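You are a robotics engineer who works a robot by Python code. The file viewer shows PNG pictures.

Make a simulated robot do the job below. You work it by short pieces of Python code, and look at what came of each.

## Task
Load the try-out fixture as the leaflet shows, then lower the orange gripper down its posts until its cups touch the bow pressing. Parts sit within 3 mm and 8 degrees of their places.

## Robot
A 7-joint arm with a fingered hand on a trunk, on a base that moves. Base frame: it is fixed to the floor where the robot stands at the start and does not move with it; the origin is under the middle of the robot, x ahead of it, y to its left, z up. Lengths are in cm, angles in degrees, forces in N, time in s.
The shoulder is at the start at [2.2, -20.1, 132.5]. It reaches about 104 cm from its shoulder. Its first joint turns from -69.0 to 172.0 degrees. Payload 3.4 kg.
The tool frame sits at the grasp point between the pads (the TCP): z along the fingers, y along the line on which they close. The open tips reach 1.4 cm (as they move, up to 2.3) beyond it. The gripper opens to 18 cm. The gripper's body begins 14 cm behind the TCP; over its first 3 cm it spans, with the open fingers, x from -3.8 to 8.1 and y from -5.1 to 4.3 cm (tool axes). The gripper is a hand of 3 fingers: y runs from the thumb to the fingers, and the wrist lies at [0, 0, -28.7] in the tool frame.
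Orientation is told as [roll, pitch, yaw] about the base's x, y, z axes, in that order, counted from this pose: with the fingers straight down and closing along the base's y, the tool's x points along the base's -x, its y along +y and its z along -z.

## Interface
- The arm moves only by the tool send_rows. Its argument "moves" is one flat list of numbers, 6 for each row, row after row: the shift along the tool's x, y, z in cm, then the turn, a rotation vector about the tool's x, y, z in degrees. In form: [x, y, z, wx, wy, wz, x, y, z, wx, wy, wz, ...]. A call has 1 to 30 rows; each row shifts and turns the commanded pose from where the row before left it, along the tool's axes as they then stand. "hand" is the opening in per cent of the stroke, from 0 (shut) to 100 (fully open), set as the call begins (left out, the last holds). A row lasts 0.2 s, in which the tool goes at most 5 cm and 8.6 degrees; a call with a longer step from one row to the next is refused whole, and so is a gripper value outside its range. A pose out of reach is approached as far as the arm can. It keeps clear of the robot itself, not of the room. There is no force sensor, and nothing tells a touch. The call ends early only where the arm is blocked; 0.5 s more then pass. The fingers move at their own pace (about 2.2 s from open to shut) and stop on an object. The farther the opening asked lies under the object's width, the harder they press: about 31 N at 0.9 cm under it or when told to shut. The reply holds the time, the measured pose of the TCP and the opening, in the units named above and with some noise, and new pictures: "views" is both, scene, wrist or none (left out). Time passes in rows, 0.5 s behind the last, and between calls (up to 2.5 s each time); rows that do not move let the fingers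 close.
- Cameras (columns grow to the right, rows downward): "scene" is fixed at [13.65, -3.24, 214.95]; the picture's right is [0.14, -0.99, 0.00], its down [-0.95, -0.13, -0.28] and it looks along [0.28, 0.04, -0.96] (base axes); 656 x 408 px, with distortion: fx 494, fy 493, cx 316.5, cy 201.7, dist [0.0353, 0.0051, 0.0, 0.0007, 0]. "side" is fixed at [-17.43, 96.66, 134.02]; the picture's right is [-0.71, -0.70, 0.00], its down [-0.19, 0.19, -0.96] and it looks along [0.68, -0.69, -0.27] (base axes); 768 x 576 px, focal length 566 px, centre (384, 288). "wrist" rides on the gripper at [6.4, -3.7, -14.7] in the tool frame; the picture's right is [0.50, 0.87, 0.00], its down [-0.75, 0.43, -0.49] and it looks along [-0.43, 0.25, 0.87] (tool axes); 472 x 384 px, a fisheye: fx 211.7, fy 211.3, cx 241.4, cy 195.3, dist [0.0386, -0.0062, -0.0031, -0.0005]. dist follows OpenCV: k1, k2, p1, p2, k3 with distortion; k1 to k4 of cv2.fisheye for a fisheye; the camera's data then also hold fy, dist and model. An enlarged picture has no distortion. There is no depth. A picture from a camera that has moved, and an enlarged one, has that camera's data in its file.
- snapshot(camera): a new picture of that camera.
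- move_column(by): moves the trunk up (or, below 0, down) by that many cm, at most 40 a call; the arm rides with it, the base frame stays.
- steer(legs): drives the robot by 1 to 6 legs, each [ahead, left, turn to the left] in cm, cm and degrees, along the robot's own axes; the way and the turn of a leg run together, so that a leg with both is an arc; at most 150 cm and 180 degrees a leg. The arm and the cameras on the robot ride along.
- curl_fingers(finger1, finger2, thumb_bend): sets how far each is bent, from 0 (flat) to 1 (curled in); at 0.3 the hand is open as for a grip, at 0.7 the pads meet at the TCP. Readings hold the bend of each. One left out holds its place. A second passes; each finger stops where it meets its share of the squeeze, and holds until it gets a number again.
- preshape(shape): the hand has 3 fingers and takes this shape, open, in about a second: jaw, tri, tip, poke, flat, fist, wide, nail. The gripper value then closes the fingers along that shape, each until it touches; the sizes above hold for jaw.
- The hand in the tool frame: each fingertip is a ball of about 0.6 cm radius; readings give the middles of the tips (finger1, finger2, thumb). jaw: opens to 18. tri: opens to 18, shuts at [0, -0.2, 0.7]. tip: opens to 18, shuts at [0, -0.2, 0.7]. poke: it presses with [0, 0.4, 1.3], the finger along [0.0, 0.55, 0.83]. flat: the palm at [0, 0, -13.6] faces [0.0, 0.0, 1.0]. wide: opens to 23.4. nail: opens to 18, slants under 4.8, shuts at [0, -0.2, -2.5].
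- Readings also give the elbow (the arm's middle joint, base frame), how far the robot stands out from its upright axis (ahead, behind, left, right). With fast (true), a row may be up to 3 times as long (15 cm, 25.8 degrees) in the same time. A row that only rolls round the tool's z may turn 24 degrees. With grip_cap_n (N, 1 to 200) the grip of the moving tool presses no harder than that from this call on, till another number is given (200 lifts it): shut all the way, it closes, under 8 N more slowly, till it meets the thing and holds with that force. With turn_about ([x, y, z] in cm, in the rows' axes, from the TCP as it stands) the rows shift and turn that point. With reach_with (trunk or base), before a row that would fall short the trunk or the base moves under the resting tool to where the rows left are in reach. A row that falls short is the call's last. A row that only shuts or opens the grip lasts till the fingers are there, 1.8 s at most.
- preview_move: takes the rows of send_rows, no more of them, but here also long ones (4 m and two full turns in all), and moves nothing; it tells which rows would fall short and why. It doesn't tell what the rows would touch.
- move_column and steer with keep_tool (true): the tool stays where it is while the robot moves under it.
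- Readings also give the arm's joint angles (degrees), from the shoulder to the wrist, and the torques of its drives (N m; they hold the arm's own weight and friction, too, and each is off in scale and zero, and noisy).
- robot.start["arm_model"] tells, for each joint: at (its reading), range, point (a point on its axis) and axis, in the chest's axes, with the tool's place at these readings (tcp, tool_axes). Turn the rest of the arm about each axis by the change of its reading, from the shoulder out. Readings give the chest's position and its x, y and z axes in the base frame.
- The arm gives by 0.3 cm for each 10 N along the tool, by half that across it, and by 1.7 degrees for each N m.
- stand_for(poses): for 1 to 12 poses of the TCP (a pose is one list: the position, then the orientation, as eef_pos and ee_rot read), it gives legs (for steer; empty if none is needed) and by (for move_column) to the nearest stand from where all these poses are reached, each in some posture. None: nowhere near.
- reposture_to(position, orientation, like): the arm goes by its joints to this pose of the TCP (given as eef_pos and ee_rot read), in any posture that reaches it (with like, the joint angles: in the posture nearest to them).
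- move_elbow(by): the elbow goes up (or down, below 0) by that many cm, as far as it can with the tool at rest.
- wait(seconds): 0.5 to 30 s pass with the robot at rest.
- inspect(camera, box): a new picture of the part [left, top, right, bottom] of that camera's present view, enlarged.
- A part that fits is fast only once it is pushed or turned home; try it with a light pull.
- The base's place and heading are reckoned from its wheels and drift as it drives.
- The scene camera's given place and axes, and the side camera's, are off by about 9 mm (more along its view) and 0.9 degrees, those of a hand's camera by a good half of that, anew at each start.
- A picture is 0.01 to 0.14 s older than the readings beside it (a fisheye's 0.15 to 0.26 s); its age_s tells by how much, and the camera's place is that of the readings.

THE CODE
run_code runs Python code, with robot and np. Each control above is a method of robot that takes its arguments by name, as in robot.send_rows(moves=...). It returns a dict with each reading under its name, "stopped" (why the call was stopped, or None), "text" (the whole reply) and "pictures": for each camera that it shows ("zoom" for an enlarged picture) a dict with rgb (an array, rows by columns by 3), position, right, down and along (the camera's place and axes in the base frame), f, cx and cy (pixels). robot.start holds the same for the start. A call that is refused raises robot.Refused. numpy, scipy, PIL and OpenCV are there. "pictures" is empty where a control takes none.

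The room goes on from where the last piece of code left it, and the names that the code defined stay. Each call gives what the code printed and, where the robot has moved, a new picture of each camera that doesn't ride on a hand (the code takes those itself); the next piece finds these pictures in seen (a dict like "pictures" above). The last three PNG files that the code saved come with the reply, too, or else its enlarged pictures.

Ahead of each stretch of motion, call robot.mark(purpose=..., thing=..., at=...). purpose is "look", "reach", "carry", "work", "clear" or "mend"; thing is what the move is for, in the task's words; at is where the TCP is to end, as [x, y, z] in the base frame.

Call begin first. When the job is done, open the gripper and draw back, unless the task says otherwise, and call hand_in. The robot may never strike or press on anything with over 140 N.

Request:
begin()

```text
The code runs in /workdir/runs/start0.
time: 0.0
eef_pos: [25.01, -47.23, 123.22]
ee_rot: [0.1, 0.0, -0.1]
width: 18.01
shape: jaw
bend: [0.3, 0.3, 0.3]
fingertips: [[8.3, 4.79, 0.7], [-8.3, 4.76, 0.73], [-0.04, -9.52, 0.86]]
joint angles: [51.1, 118.4, -34.3, 115.4, -65.7, 99.5, 97.8]
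joint torques: [0.98, 12.06, 8.8, -2.21, 0.98, -0.19, 0.16]
elbow: [-9.04, -54.58, 144.94]
trunk travel left (down, up): [-43.1, 11.1]
robot x, y, heading: [-0.27, -0.0, -0.0]
stands out: [34.3, 25.8, 23.9, 63.2]
chest position: [0.39, -0.78, 132.49]
chest axes: [[1.0, 0.0, -0.008], [0.0, 1.0, 0.006], [0.008, -0.006, 0.9999]]
at 0 s; pictures: scene, side
```

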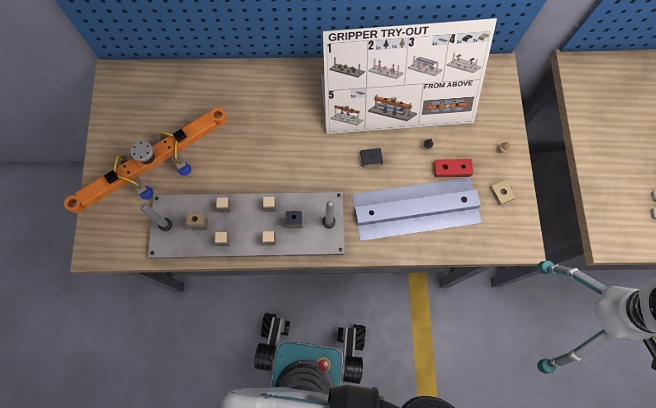

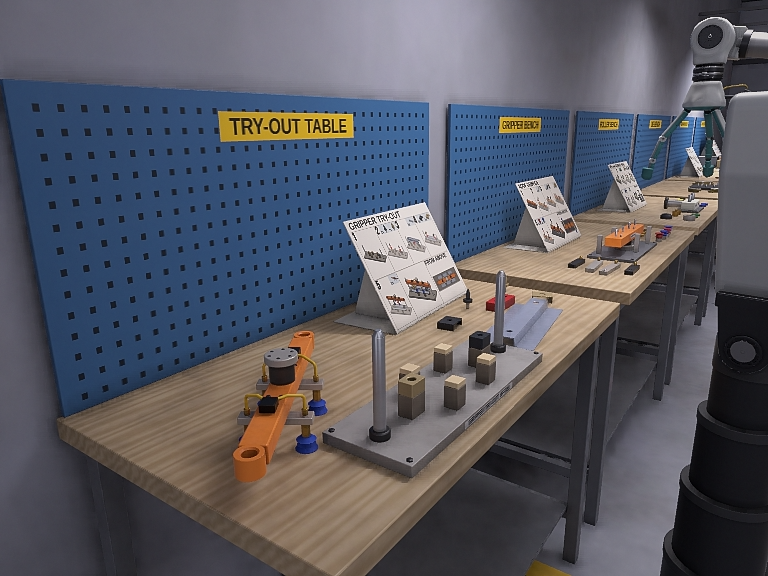

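```python
from PIL import Image
import cv2
print(robot.start.keys())
print(robot.start['arm_model'])
def zoom(cam, box, name):
    r = robot.inspect(camera=cam, box=box)
    p = r['pictures']['zoom']
    Image.fromarray(p['rgb']).save(name)
    print(name, p['rgb'].shape, {k:v for k,v in p.items() if k!='rgb'})
    return p
z1=zoom('scene',[315,10,505,140],'a.png')
z2=zoom('scene',[345,125,525,245],'b.png')
z3=zoom('scene',[135,175,355,270],'c.png')
```

```text
dict_keys(['stopped', 'text', 'time', 'eef_pos', 'ee_rot', 'width', 'shape', 'bend', 'fingertips', 'joint angles', 'joint torques', 'elbow', 'trunk travel left (down, up)', 'robot x, y, heading', 'stands out', 'chest position', 'chest axes', 'pictures', 'arm_model'])
{'at': [51.14, 118.38, -34.32, 115.39, -65.65, 99.51, 97.82], 'range': [[-66.0, 170.0], [-23.0, 147.0], [-147.0, 147.0], [2.0, 144.0], [-164.0, 164.0], [-115.0, 115.0], [-172.0, 172.0]], 'point': [[1.93, -11.8, 0.13], [1.93, -19.29, 0.17], [-2.34, -29.43, 3.68], [-9.41, -53.93, 12.92], [1.85, -55.3, 16.21], [24.51, -45.44, 20.27], [24.56, -45.5, 14.77]], 'axis': [[0.0, -1.0, 0.006], [-0.6271, -0.0047, -0.7789], [-0.3703, -0.878, 0.3034], [-0.2124, 0.398, 0.8925], [0.9757, 0.1362, 0.1715], [-0.1361, 0.9906, -0.0122], [0.008, -0.0112, -0.9999]], 'slides': [False, False, False, False, False, False, False], 'tcp': [24.74, -45.76, -8.45], 'tool_axes': [[-1.0, -0.0002, -0.008], [-0.0001, 0.9999, -0.0112], [0.008, -0.0112, -0.9999]]}
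a.png (412, 656, 3) {'position': array([ 13.65,  -3.24, 214.95]), 'right': array([ 0.135 , -0.9909,  0.    ]), 'down': array([-0.9502, -0.1294, -0.2836]), 'along': array([ 0.2811,  0.0383, -0.9589]), 'f': 1568.8, 'cx': 33.0, 'cy': 606.6, 'age_s': 0.057}
b.png (412, 656, 3) {'position': array([ 13.65,  -3.24, 214.95]), 'right': array([ 0.135 , -0.9909,  0.    ]), 'down': array([-0.9502, -0.1294, -0.2836]), 'along': array([ 0.2811,  0.0383, -0.9589]), 'f': 1692.1, 'cx': -75.3, 'cy': 262.9, 'age_s': 0.057}
c.png (412, 656, 3) {'position': array([ 13.65,  -3.24, 214.95]), 'right': array([ 0.135 , -0.9909,  0.    ]), 'down': array([-0.9502, -0.1294, -0.2836]), 'along': array([ 0.2811,  0.0383, -0.9589]), 'f': 1478.3, 'cx': 540.9, 'cy': 143.5, 'age_s': 0.057}
at 0 s; pictures: a.png, b.png, c.png
```

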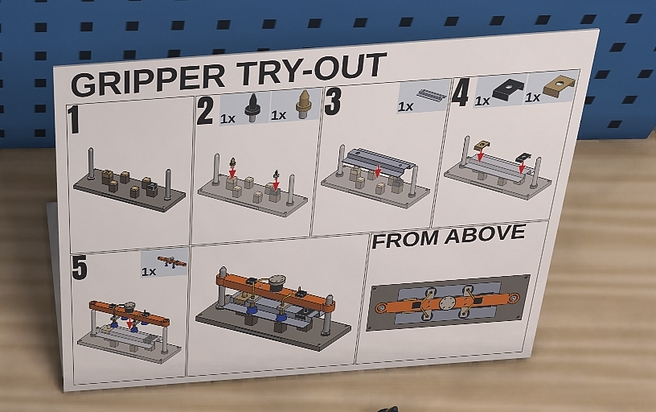

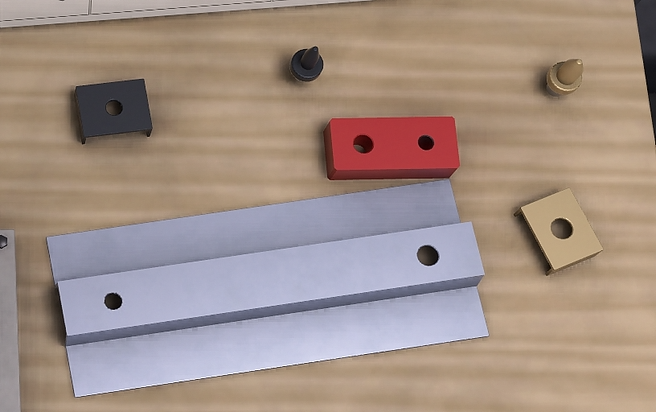

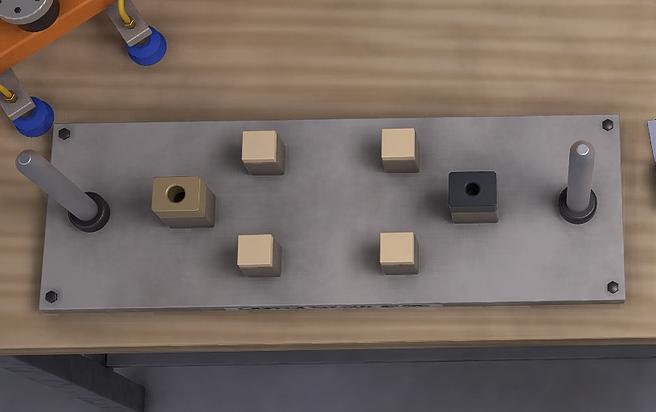

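```python
z=zoom('scene',[362,25,412,85],'a.png')
z=zoom('scene',[400,25,450,85],'b.png')
z=zoom('scene',[440,22,495,82],'c.png')
```

```text
a.png (412, 656, 3) {'position': array([ 13.65,  -3.24, 214.95]), 'right': array([ 0.135 , -0.9909,  0.    ]), 'down': array([-0.9502, -0.1294, -0.2836]), 'along': array([ 0.2811,  0.0383, -0.9589]), 'f': 3409.8, 'cx': -156.5, 'cy': 1216.0, 'age_s': 0.057}
b.png (412, 656, 3) {'position': array([ 13.65,  -3.24, 214.95]), 'right': array([ 0.135 , -0.9909,  0.    ]), 'down': array([-0.9502, -0.1294, -0.2836]), 'along': array([ 0.2811,  0.0383, -0.9589]), 'f': 3409.8, 'cx': -416.8, 'cy': 1214.9, 'age_s': 0.057}
c.png (412, 656, 3) {'position': array([ 13.65,  -3.24, 214.95]), 'right': array([ 0.135 , -0.9909,  0.    ]), 'down': array([-0.9502, -0.1294, -0.2836]), 'along': array([ 0.2811,  0.0383, -0.9589]), 'f': 3409.8, 'cx': -706.5, 'cy': 1233.6, 'age_s': 0.057}
at 0 s; pictures: a.png, b.png, c.png
```

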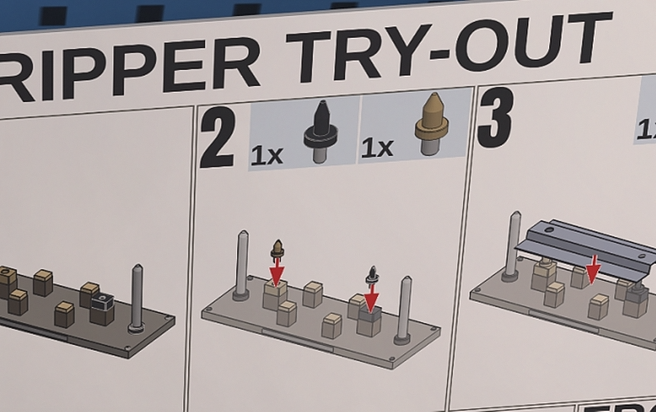

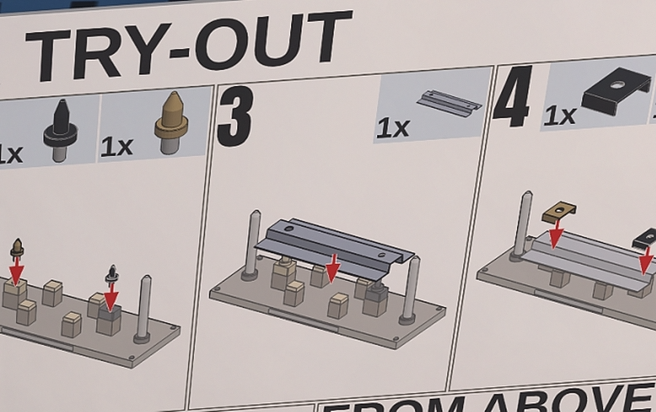

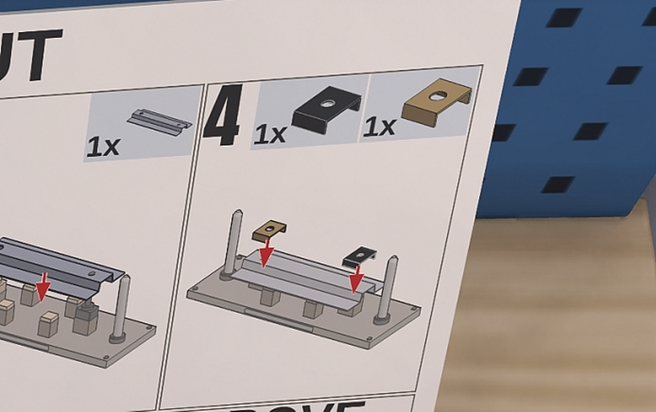

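```python
z=zoom('scene',[322,82,372,132],'a.png')
z=zoom('scene',[362,82,425,128],'b.png')
z=zoom('scene',[415,78,485,122],'c.png')
```

```text
a.png (412, 656, 3) {'position': array([ 13.65,  -3.24, 214.95]), 'right': array([ 0.135 , -0.9909,  0.    ]), 'down': array([-0.9502, -0.1294, -0.2836]), 'along': array([ 0.2811,  0.0383, -0.9589]), 'f': 4071.6, 'cx': 76.8, 'cy': 986.2, 'age_s': 0.057}
b.png (412, 656, 3) {'position': array([ 13.65,  -3.24, 214.95]), 'right': array([ 0.135 , -0.9909,  0.    ]), 'down': array([-0.9502, -0.1294, -0.2836]), 'along': array([ 0.2811,  0.0383, -0.9589]), 'f': 4420.6, 'cx': -359.0, 'cy': 1070.8, 'age_s': 0.057}
c.png (412, 656, 3) {'position': array([ 13.65,  -3.24, 214.95]), 'right': array([ 0.135 , -0.9909,  0.    ]), 'down': array([-0.9502, -0.1294, -0.2836]), 'along': array([ 0.2811,  0.0383, -0.9589]), 'f': 4618.5, 'cx': -913.4, 'cy': 1154.1, 'age_s': 0.057}
at 0 s; pictures: a.png, b.png, c.png
```

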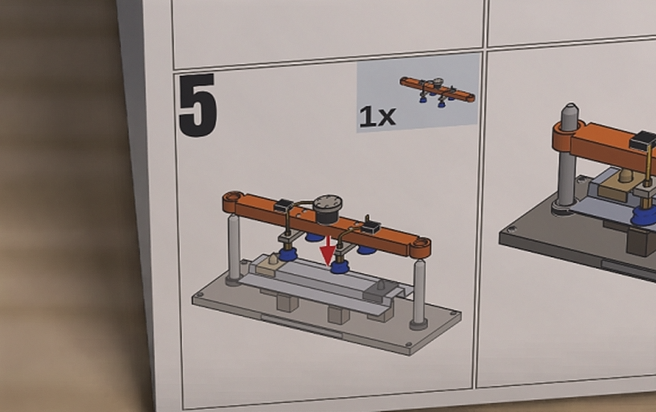

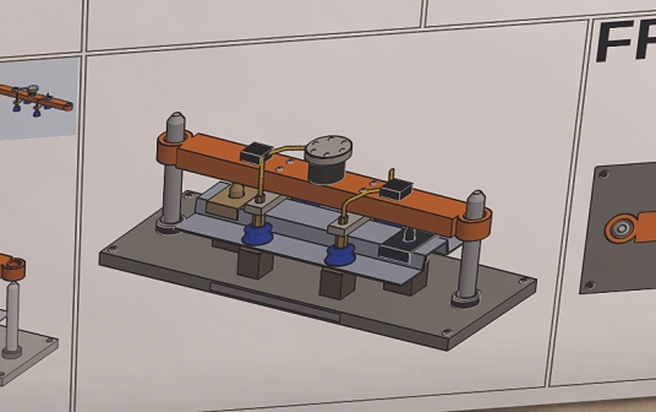

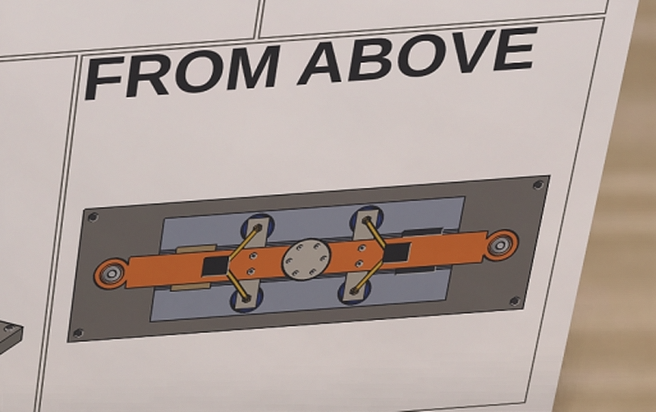

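```python
s1=zoom('side',[420,265,580,385],'a.png')
s2=zoom('side',[310,310,550,490],'b.png')
s3=zoom('side',[205,320,425,490],'c.png')
```

```text
a.png (576, 768, 3) {'position': array([-17.43,  96.66, 134.02]), 'right': array([-0.711 , -0.7032,  0.    ]), 'down': array([-0.1866,  0.1886, -0.9642]), 'along': array([ 0.678 , -0.6855, -0.2653]), 'f': 2719.0, 'cx': -172.8, 'cy': 110.4, 'age_s': 0.084}
b.png (576, 768, 3) {'position': array([-17.43,  96.66, 134.02]), 'right': array([-0.711 , -0.7032,  0.    ]), 'down': array([-0.1866,  0.1886, -0.9642]), 'along': array([ 0.678 , -0.6855, -0.2653]), 'f': 1812.6, 'cx': 236.8, 'cy': -70.4, 'age_s': 0.084}
c.png (576, 768, 3) {'position': array([-17.43,  96.66, 134.02]), 'right': array([-0.711 , -0.7032,  0.    ]), 'down': array([-0.1866,  0.1886, -0.9642]), 'along': array([ 0.678 , -0.6855, -0.2653]), 'f': 1919.3, 'cx': 617.8, 'cy': -108.4, 'age_s': 0.084}
at 0 s; pictures: a.png, b.png, c.png
```

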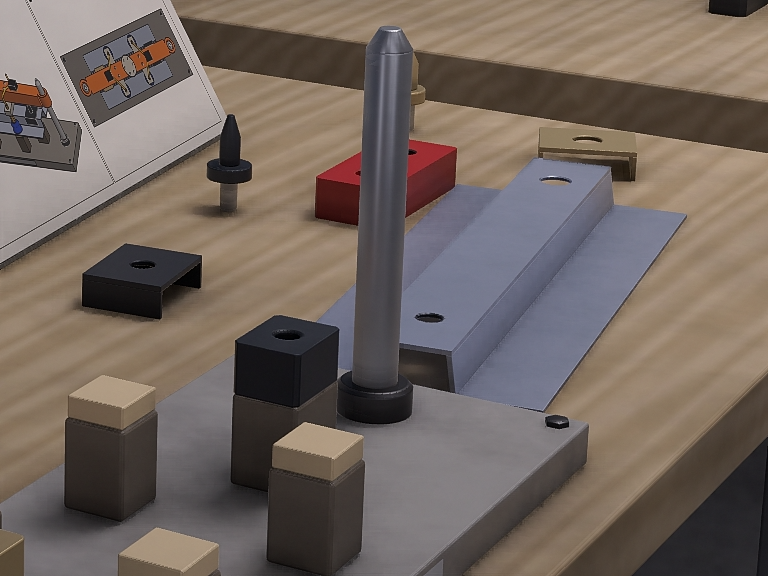

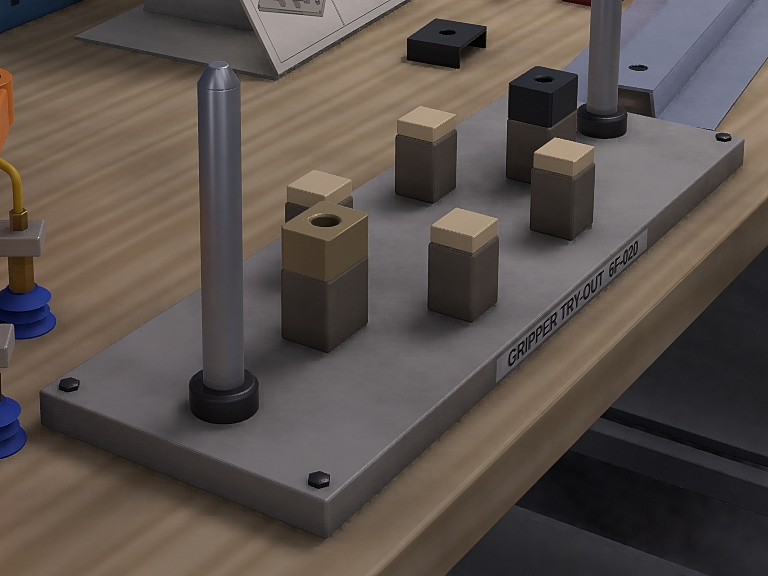

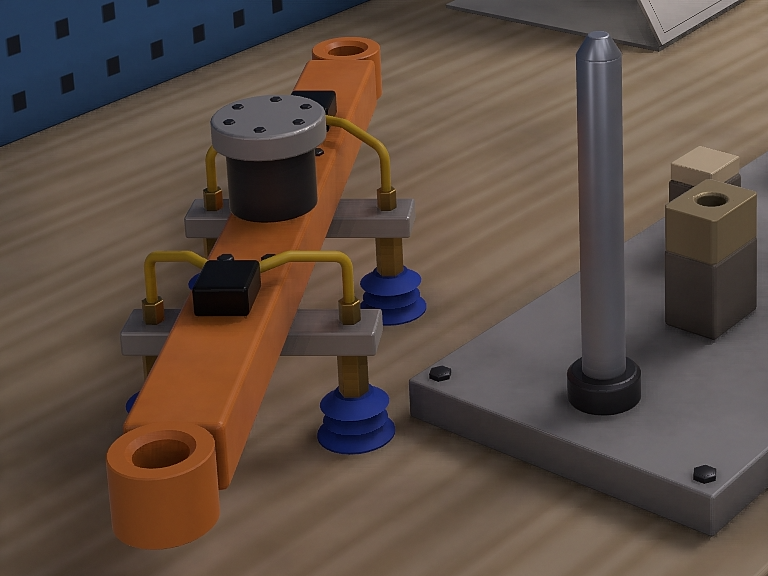

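```python
r=robot.snapshot(camera='wrist')
w0=r['pictures']['wrist']
print({k:v for k,v in w0.items() if k!='rgb'})
print(r['text'])
Image.fromarray(w0['rgb']).resize((944,768),Image.LANCZOS).save('a.png')
print({k:v for k,v in robot.start['pictures']['scene'].items() if k!='rgb'})
print({k:v for k,v in robot.start['pictures']['side'].items() if k!='rgb'})
z=zoom('scene',[520,245,656,385],'b.png')
z=zoom('side',[620,20,768,200],'c.png')
```

```text
{'position': array([ 18.77, -50.98, 138.02]), 'right': array([-0.5003,  0.8658,  0.0026]), 'down': array([0.7544, 0.4344, 0.4921]), 'along': array([ 0.4249,  0.2481, -0.8705]), 'f': 211.7, 'cx': 241.4, 'cy': 195.3, 'fy': 211.3, 'dist': array([ 0.0386, -0.0062, -0.0031, -0.0005]), 'model': 'fisheye', 'age_s': 0.222}
taken
{'position': array([ 13.65,  -3.24, 214.95]), 'right': array([ 0.135 , -0.9909,  0.    ]), 'down': array([-0.9502, -0.1294, -0.2836]), 'along': array([ 0.2811,  0.0383, -0.9589]), 'f': 494.0, 'cx': 316.5, 'cy': 201.7, 'fy': 493.0, 'dist': array([0.0353, 0.0051, 0.    , 0.0007, 0.    ]), 'model': 'radial', 'age_s': 0.057}
{'position': array([-17.43,  96.66, 134.02]), 'right': array([-0.711 , -0.7032,  0.    ]), 'down': array([-0.1866,  0.1886, -0.9642]), 'along': array([ 0.678 , -0.6855, -0.2653]), 'f': 566.4, 'cx': 384.0, 'cy': 288.0, 'age_s': 0.084}
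b.png (412, 656, 3) {'position': array([ 13.65,  -3.24, 214.95]), 'right': array([ 0.135 , -0.9909,  0.    ]), 'down': array([-0.9502, -0.1294, -0.2836]), 'along': array([ 0.2811,  0.0383, -0.9589]), 'f': 1463.9, 'cx': -337.2, 'cy': -126.4, 'age_s': 0.057}
c.png (576, 768, 3) {'position': array([-17.43,  96.66, 134.02]), 'right': array([-0.711 , -0.7032,  0.    ]), 'down': array([-0.1866,  0.1886, -0.9642]), 'along': array([ 0.678 , -0.6855, -0.2653]), 'f': 1812.6, 'cx': -460.8, 'cy': 857.6, 'age_s': 0.084}
at 0 s; pictures: a.png, b.png, c.png
```

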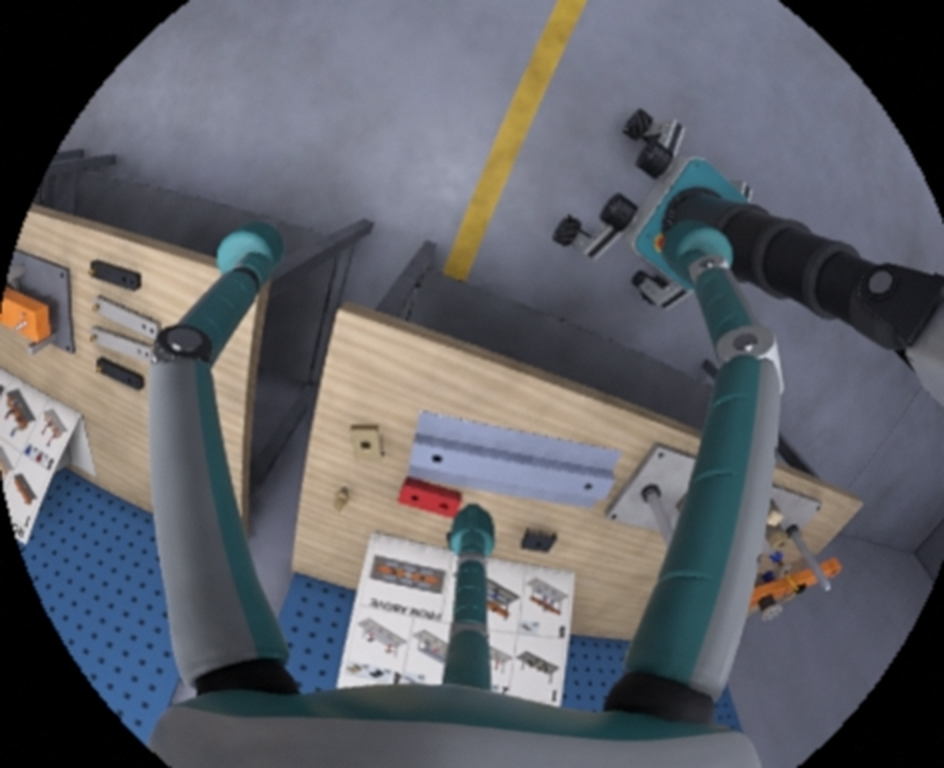

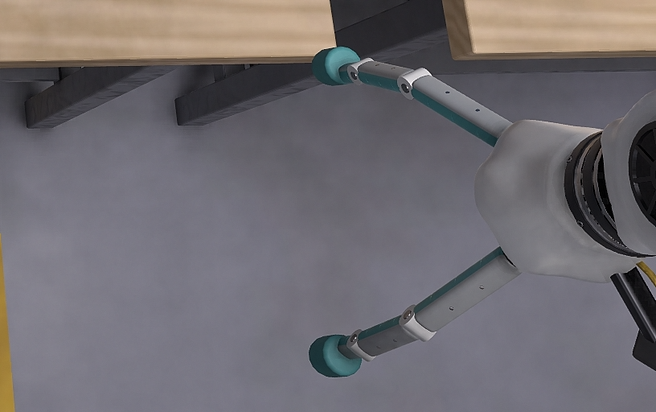

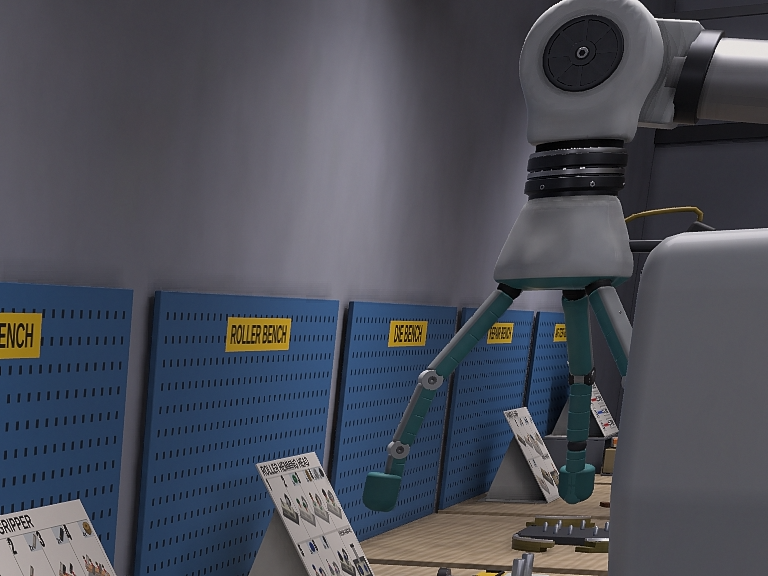

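```python
z=zoom('scene',[525,345,585,385],'a.png')
z=zoom('side',[640,140,720,200],'b.png')
z=zoom('wrist',[190,235,290,325],'c.png')
```

```text
a.png (412, 656, 3) {'position': array([ 13.65,  -3.24, 214.95]), 'right': array([ 0.135 , -0.9909,  0.    ]), 'down': array([-0.9502, -0.1294, -0.2836]), 'along': array([ 0.2811,  0.0383, -0.9589]), 'f': 5083.2, 'cx': -2092.7, 'cy': -1456.3, 'age_s': 0.057}
b.png (576, 768, 3) {'position': array([-17.43,  96.66, 134.02]), 'right': array([-0.711 , -0.7032,  0.    ]), 'down': array([-0.1866,  0.1886, -0.9642]), 'along': array([ 0.678 , -0.6855, -0.2653]), 'f': 5437.9, 'cx': -2457.6, 'cy': 1420.8, 'age_s': 0.084}
c.png (472, 472, 3) {'position': array([ 18.77, -50.98, 138.02]), 'right': array([-0.5003,  0.8658,  0.0026]), 'down': array([0.7544, 0.4344, 0.4921]), 'along': array([ 0.4249,  0.2481, -0.8705]), 'f': 867.8, 'cx': 242.8, 'cy': -153.7, 'age_s': 0.222}
at 0 s; pictures: a.png, b.png, c.png
```

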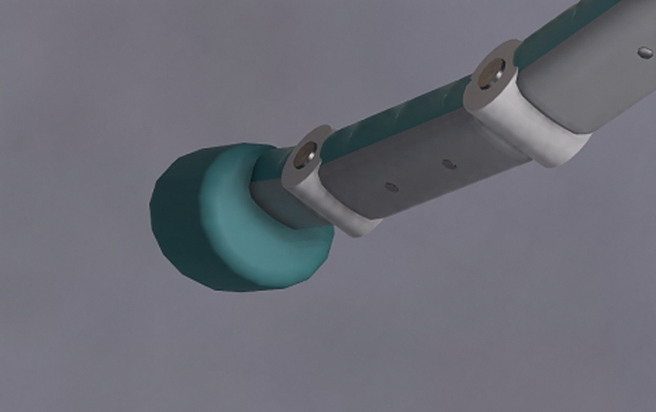

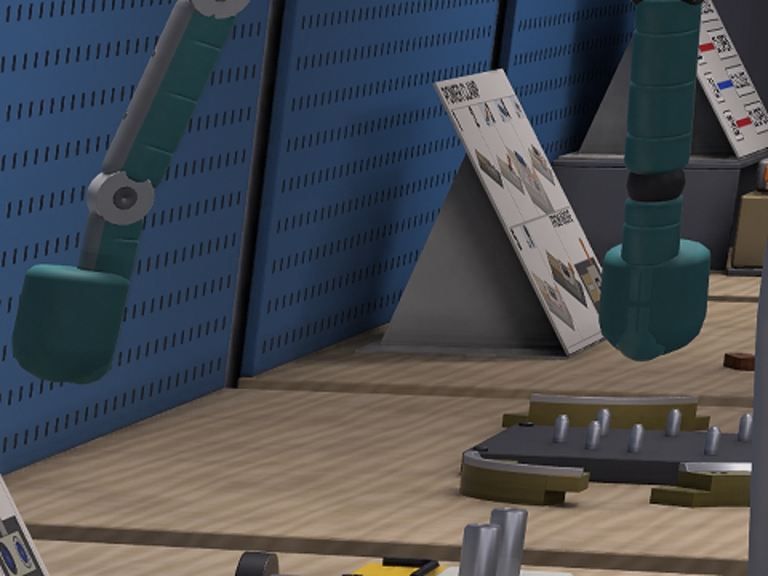

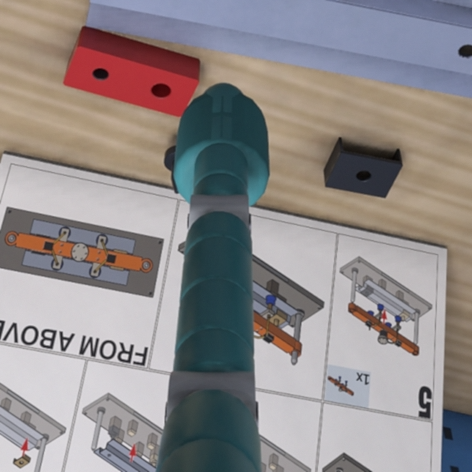

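```python
from scipy.spatial.transform import Rotation as Rot
from scipy.optimize import least_squares
np.set_printoptions(precision=3,suppress=True,linewidth=150)
def camR(p): 
    R=np.array([p['right'],p['down'],p['along']],float)
    U,_,Vt=np.linalg.svd(R); return U@Vt
def norm_xy(p,uv):
    u,v=uv
    if 'dist' in p and p.get('model')=='fisheye':
        K=np.array([[p['f'],0,p['cx']],[0,p['fy'],p['cy']],[0,0,1.]])
        return cv2.fisheye.undistortPoints(np.array([[[u,v]]],float),K,np.array(p['dist'],float)).ravel()
    if 'dist' in p:
        K=np.array([[p['f'],0,p['cx']],[0,p['fy'],p['cy']],[0,0,1.]])
        return cv2.undistortPoints(np.array([[[u,v]]],float),K,np.array(p['dist'],float)).ravel()
    return np.array([(u-p['cx'])/p['f'],(v-p['cy'])/p['f']])
def ray(p,uv):
    n=norm_xy(p,uv); d=camR(p).T@np.array([n[0],n[1],1.]); return np.array(p['position'],float),d/np.linalg.norm(d)
def tri(rays):
    A=np.zeros((3,3));b=np.zeros(3)
    for o,d in rays:
        M=np.eye(3)-np.outer(d,d);A+=M;b+=M@o
    X=np.linalg.solve(A,b)
    return X,[float(np.linalg.norm(np.cross(X-o,d))) for o,d in rays]
def onz(p,uv,z):
    o,d=ray(p,uv); return o+d*(z-o[2])/d[2]
pts={'postL':((z3,(24,156)),(s2,(218,64))),'postR':((z3,(583,149)),(s1,(390,29))),
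'holeL':((z3,(175,193)),(s2,(325,221))),'holeR':((z3,(473,189)),(s1,(287,335))),
'boltNL':((z3,(52,297)),(s2,(319,477))),'boltFL':((z3,(64,133)),(s2,(69,382))),'boltNR':((z3,(613,287)),(s1,(557,419))),
'capB':((z2,(114,107)),(s1,(143,264))),'capT':((z2,(561,229)),(s1,(587,139))),
'bowS':((z2,(113,301)),(s1,(430,317))),'bowL':((z2,(428,255)),(s1,(556,180))),'pinB':((z2,(315,48)),(s1,(231,115)))}
for k,v in pts.items():
    X,e=tri([ray(*a) for a in v]); print(k,X,np.round(e,2))
```

```text
postL [ 39.374  40.448 105.516] [0.02 0.02]
postR [ 45.695  -2.079 106.101] [0.15 0.15]
holeL [40.527 31.535 94.316] [0.01 0.01]
holeR [44.272  6.733 94.692] [0.11 0.11]
boltNL [31.334 42.037 87.994] [0.01 0.01]
boltFL [46.09  44.411 87.914] [0.02 0.02]
boltNR [38.669 -6.109 88.866] [0.05 0.05]
capB [ 65.894 -11.386  88.336] [0.17 0.17]
capT [ 60.21  -46.962  89.058] [0.24 0.24]
bowS [ 49.542 -12.956  89.147] [0.1 0.1]
bowL [ 56.446 -36.689  89.525] [0.15 0.15]
pinB [ 71.32  -26.209  92.456] [0.23 0.23]
at 0 s; pictures: none, as the robot has not moved
```

```python
def project(p,X):
    X=np.atleast_2d(np.array(X,float)); c=(X-np.array(p['position']))@camR(p).T
    n=c[:,:2]/c[:,2:3]
    if 'dist' in p:
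        K=np.array([[p['f'],0,p['cx']],[0,p['fy'],p['cy']],[0,0,1.]])
        if p['model']=='fisheye':
            return cv2.fisheye.distortPoints(n[None].astype(float),K,np.array(p['dist'],float))[0]
        return cv2.projectPoints(c,np.zeros(3),np.zeros(3),K,np.array(p['dist'],float))[0][:,0]
    return n*p['f']+[p['cx'],p['cy']]
SIZE={'scene':(656,408),'side':(768,576),'wrist':(472,384)}
def mosaic(cam,box,F,tile):
    l,t,r_,b=box; tw,th=tile
    nx=max(1,int(np.ceil((r_-l-tw)/(tw*0.85)))+1); ny=max(1,int(np.ceil((b-t-th)/(th*0.85)))+1)
    xs=np.linspace(l,max(l,r_-tw),nx); ys=np.linspace(t,max(t,b-th),ny)
    tiles=[]
    for y in ys:
        for x in xs:
            tiles.append(robot.inspect(camera=cam,box=[int(x),int(y),int(x)+tw,int(y)+th])['pictures']['zoom'])
    lo=np.min([[-p['cx']/p['f'],-p['cy']/p['f']] for p in tiles],0)
    hi=np.max([[(p['rgb'].shape[1]-p['cx'])/p['f'],(p['rgb'].shape[0]-p['cy'])/p['f']] for p in tiles],0)
    cx,cy=-np.floor(lo*F); W,H=np.ceil((hi-lo)*F).astype(int)+1
    acc=np.zeros((H,W,3),np.float32); wt=np.zeros((H,W),np.float32)
    for p in tiles:
        s=F/p['f']; M=np.array([[s,0,cx-s*p['cx']+0.5*s-0.5],[0,s,cy-s*p['cy']+0.5*s-0.5]])
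        h,w=p['rgb'].shape[:2]
        ww=np.outer(np.minimum(np.arange(h),np.arange(h)[::-1]),np.minimum(np.arange(w),np.arange(w)[::-1])).astype(np.float32)
        ww=np.clip(ww,0,2000)
        W_=cv2.warpAffine(ww,M,(W,H)); acc+=cv2.warpAffine(p['rgb'].astype(np.float32),M,(W,H),flags=cv2.INTER_CUBIC,borderMode=cv2.BORDER_REPLICATE)*W_[...,None]; wt+=W_
    out={k:tiles[0][k] for k in ('position','right','down','along')}
    out.update(f=F,cx=cx,cy=cy,rgb=np.clip(acc/np.maximum(wt,1e-6)[...,None],0,255).astype(np.uint8),cam=cam)
    return out
import time
t0=time.time()
MS0=mosaic('scene',[50,5,600,385],3000.,(108,68)); print(MS0['rgb'].shape,time.time()-t0)
MD0=mosaic('side',[210,190,640,500],3400.,(128,96)); print(MD0['rgb'].shape,time.time()-t0)
Image.fromarray(MS0['rgb']).resize((MS0['rgb'].shape[1]//3,MS0['rgb'].shape[0]//3),Image.LANCZOS).save('a.png')
Image.fromarray(MD0['rgb']).resize((MD0['rgb'].shape[1]//2,MD0['rgb'].shape[0]//2),Image.LANCZOS).save('b.png')
```

```text
(2302, 3319, 3) 71.65437626838684
(1862, 2582, 3) 95.10317993164062
at 0 s; pictures: a.png, b.png
```

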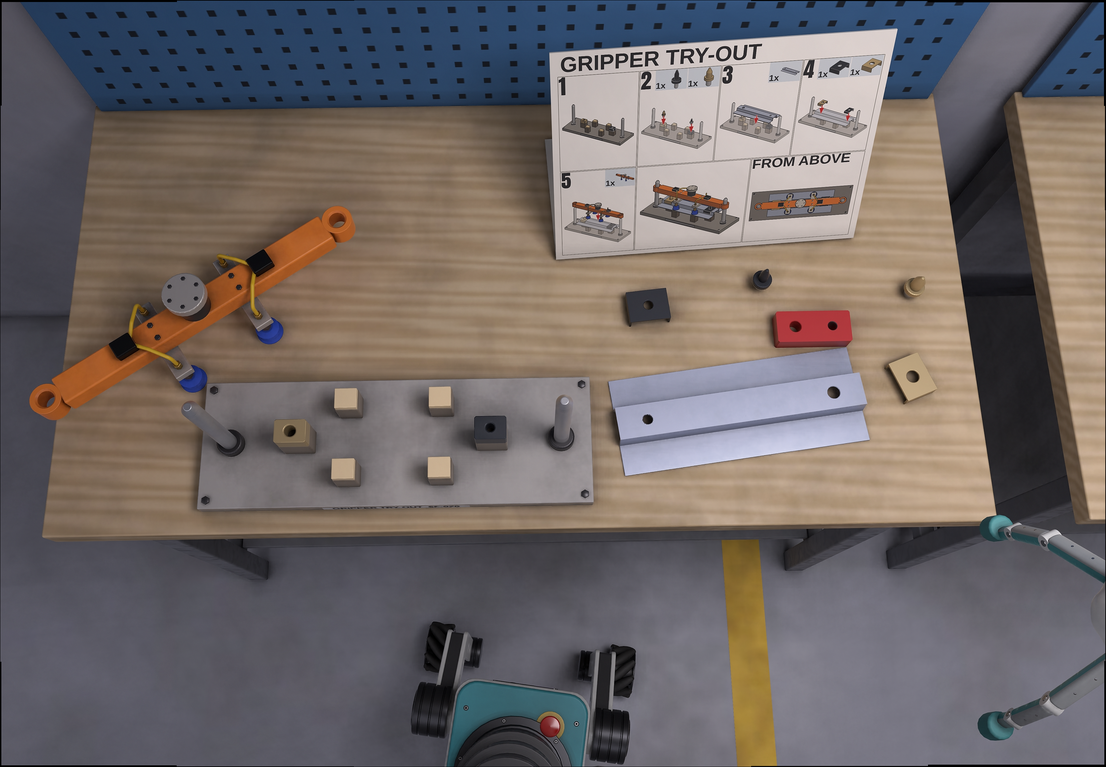

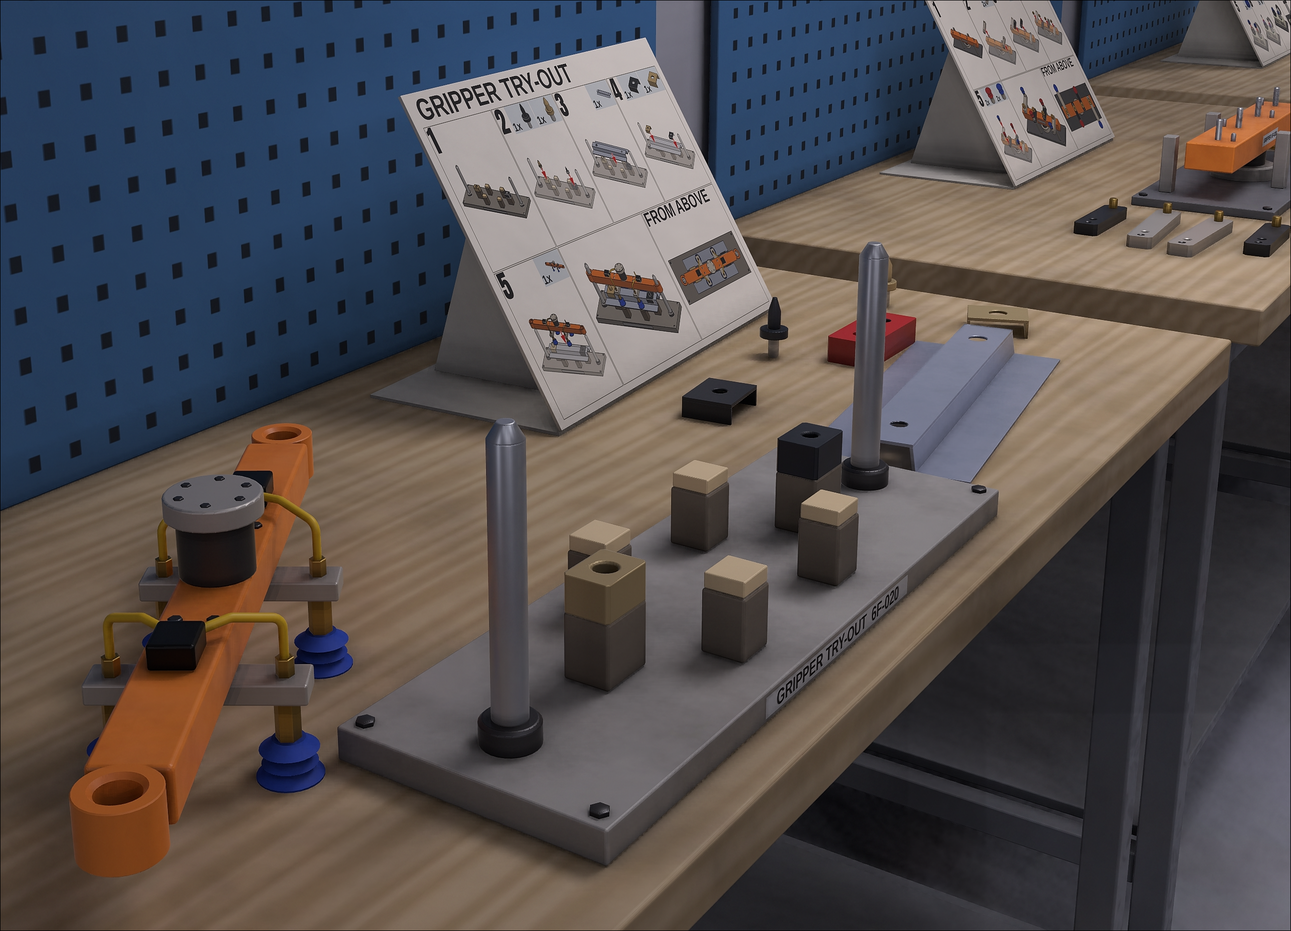

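```python
V={}
def crop(p,box,s,name=None,key=None):
    l,t,r_,b=[int(round(x)) for x in box]
    M=np.array([[s,0,-s*l+0.5*s-0.5],[0,s,-s*t+0.5*s-0.5]])
    q=dict(p); q['rgb']=cv2.warpAffine(p['rgb'],M,(int((r_-l)*s),int((b-t)*s)),flags=cv2.INTER_CUBIC)
    q['f']=p['f']*s; q['cx']=(p['cx']-l)*s; q['cy']=(p['cy']-t)*s
    if name: Image.fromarray(q['rgb']).save(name)
    if key: V[key]=q
    return q
crop(MS0,[520,1100,1160,1560],1.6,'a.png','sA')
crop(MS0,[1220,1090,1860,1550],1.6,'b.png','sB')
crop(MS0,[1800,760,2840,1460],1.0,'c.png','sC');
```

```text
at 0 s; pictures: a.png, b.png, c.png
```

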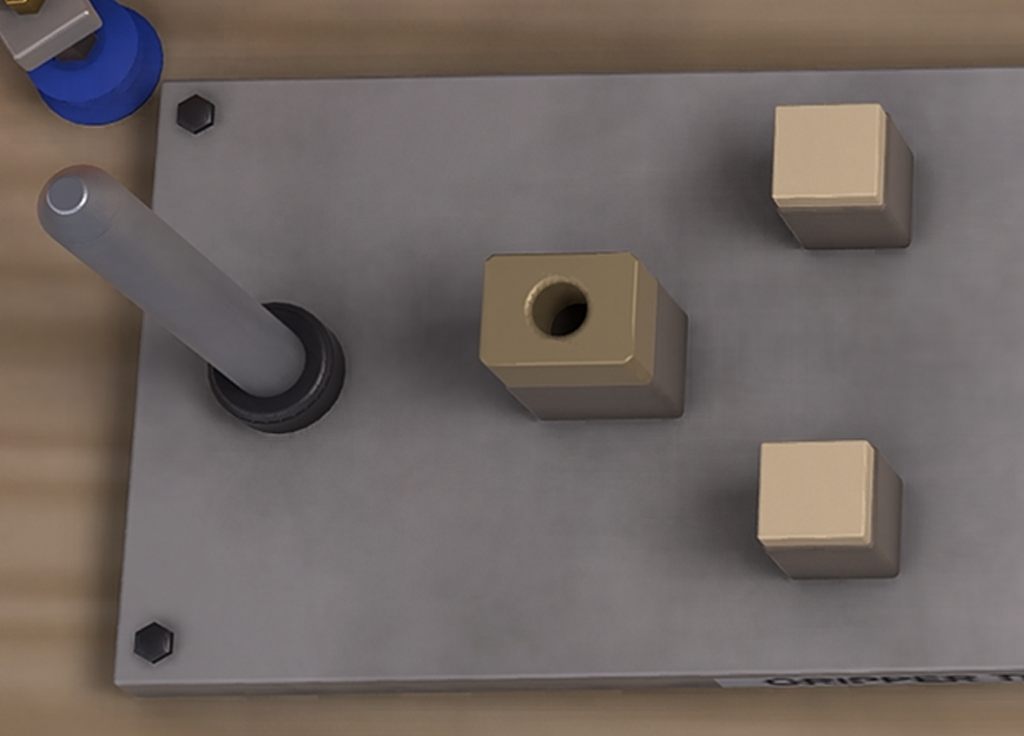

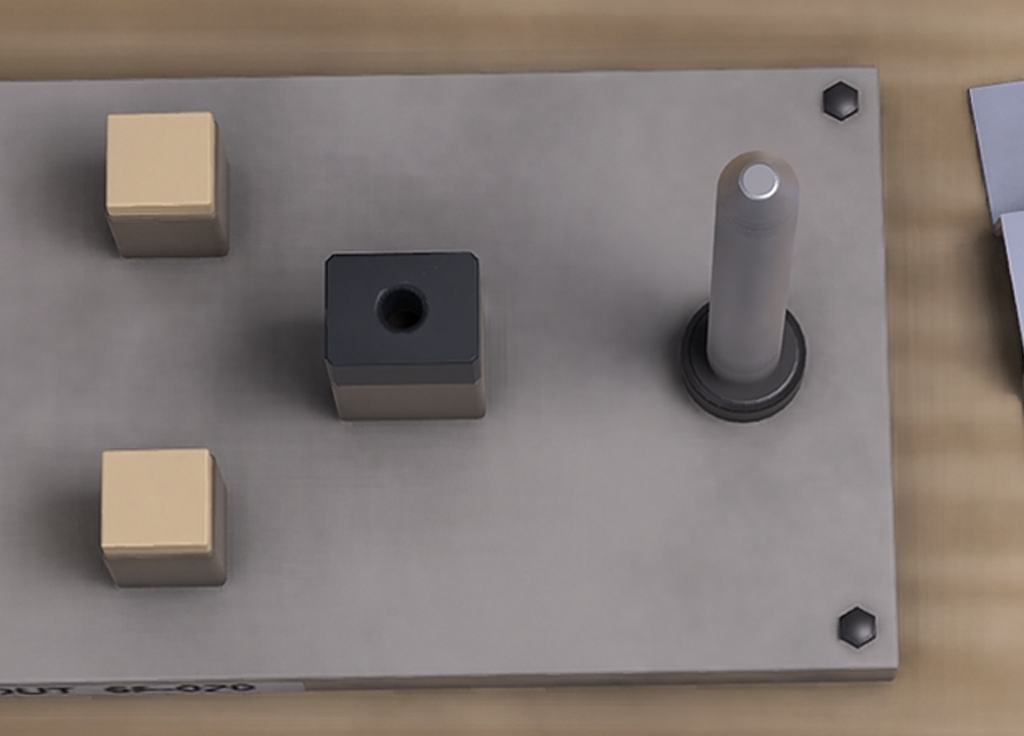

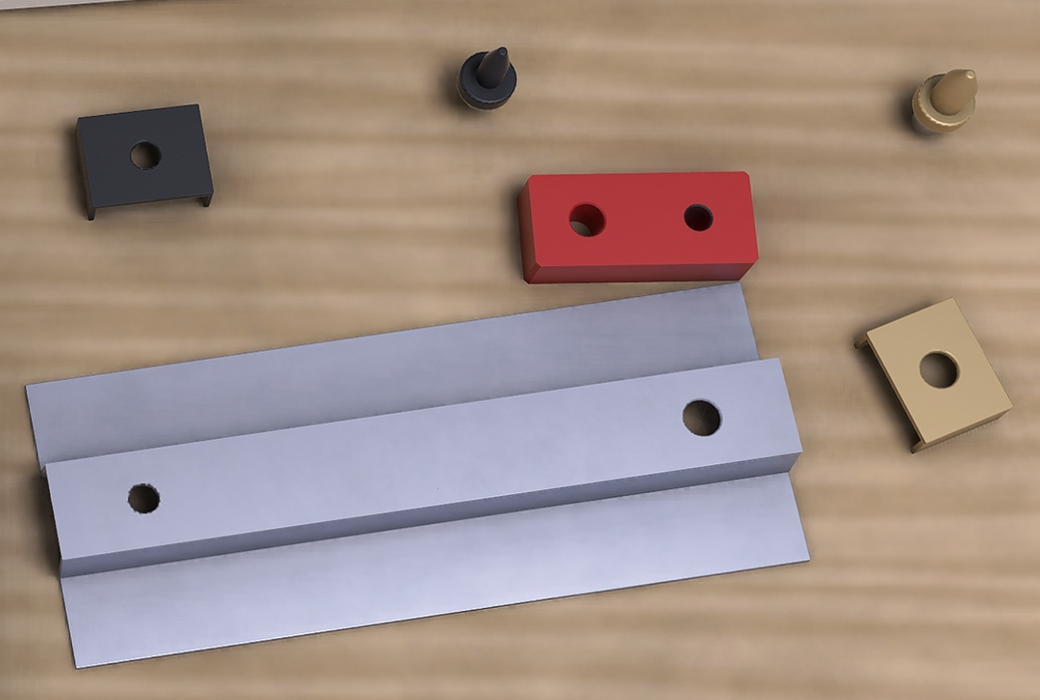

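```python
crop(MD0,[640,800,1640,1760],1.0,'a.png','dA')
crop(MD0,[1300,460,2200,1240],1.15,'b.png','dB')
crop(MD0,[100,820,760,1780],1.0,'c.png','dC');
```

```text
at 0 s; pictures: a.png, b.png, c.png
```

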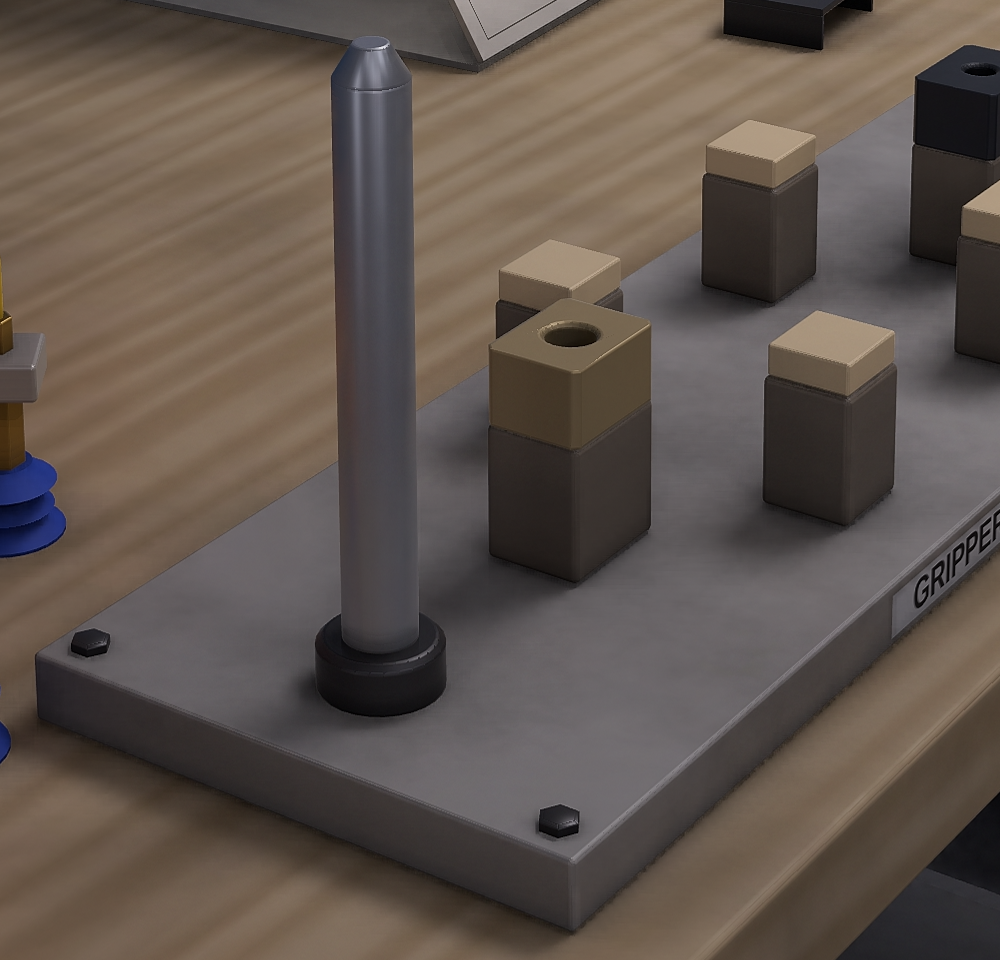

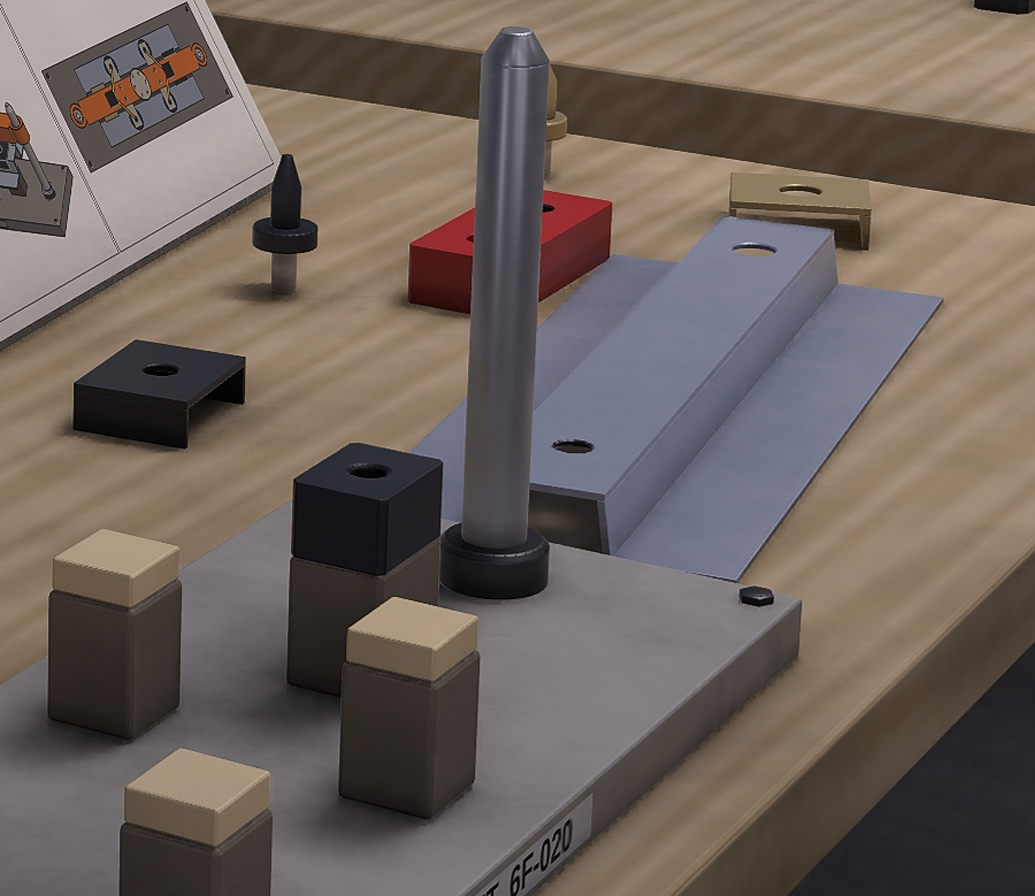

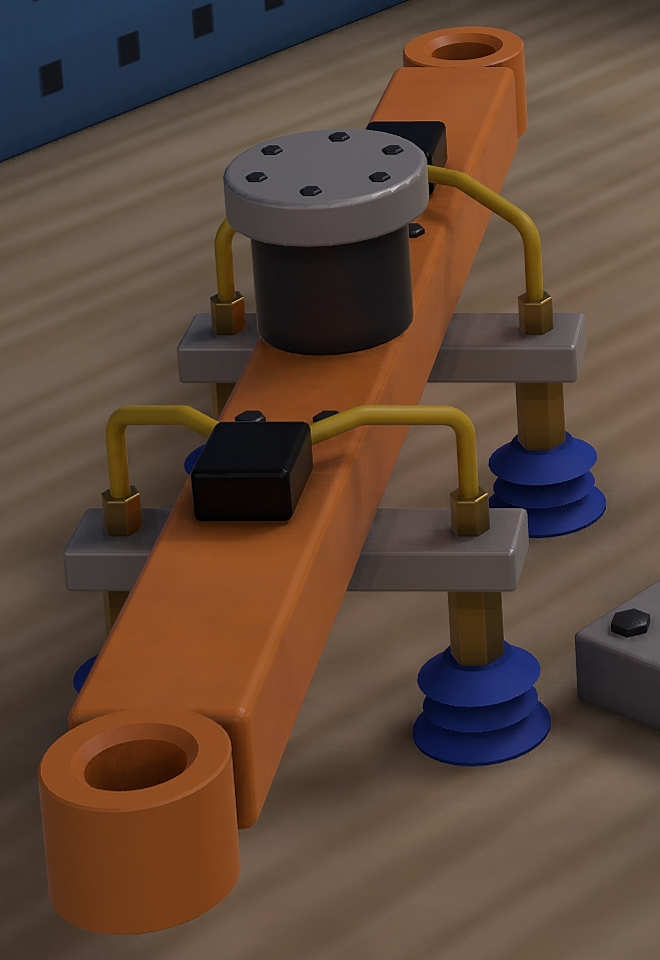

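```python
crop(MS0,[60,590,1100,1290],1.0,'a.png','sD')
V['w0a']=zoom('wrist',[155,195,245,275],'/tmp/x.png'); V['w0b']=zoom('wrist',[255,210,345,290],'/tmp/x.png')
V['w0a']=crop(V['w0a'],[0,0,472,472],2,'b.png'); V['w0b']=crop(V['w0b'],[0,0,472,472],2,'c.png')
```

```text
/tmp/x.png (472, 472, 3) {'position': array([ 18.77, -50.98, 138.02]), 'right': array([-0.5  ,  0.866,  0.003]), 'down': array([0.754, 0.434, 0.492]), 'along': array([ 0.425,  0.248, -0.871]), 'f': 1009.4, 'cx': 453.8, 'cy': 26.9, 'age_s': 0.222}
/tmp/x.png (472, 472, 3) {'position': array([ 18.77, -50.98, 138.02]), 'right': array([-0.5  ,  0.866,  0.003]), 'down': array([0.754, 0.434, 0.492]), 'along': array([ 0.425,  0.248, -0.871]), 'f': 942.2, 'cx': -60.8, 'cy': -40.9, 'age_s': 0.222}
at 0 s; pictures: x.png, b.png, c.png
```

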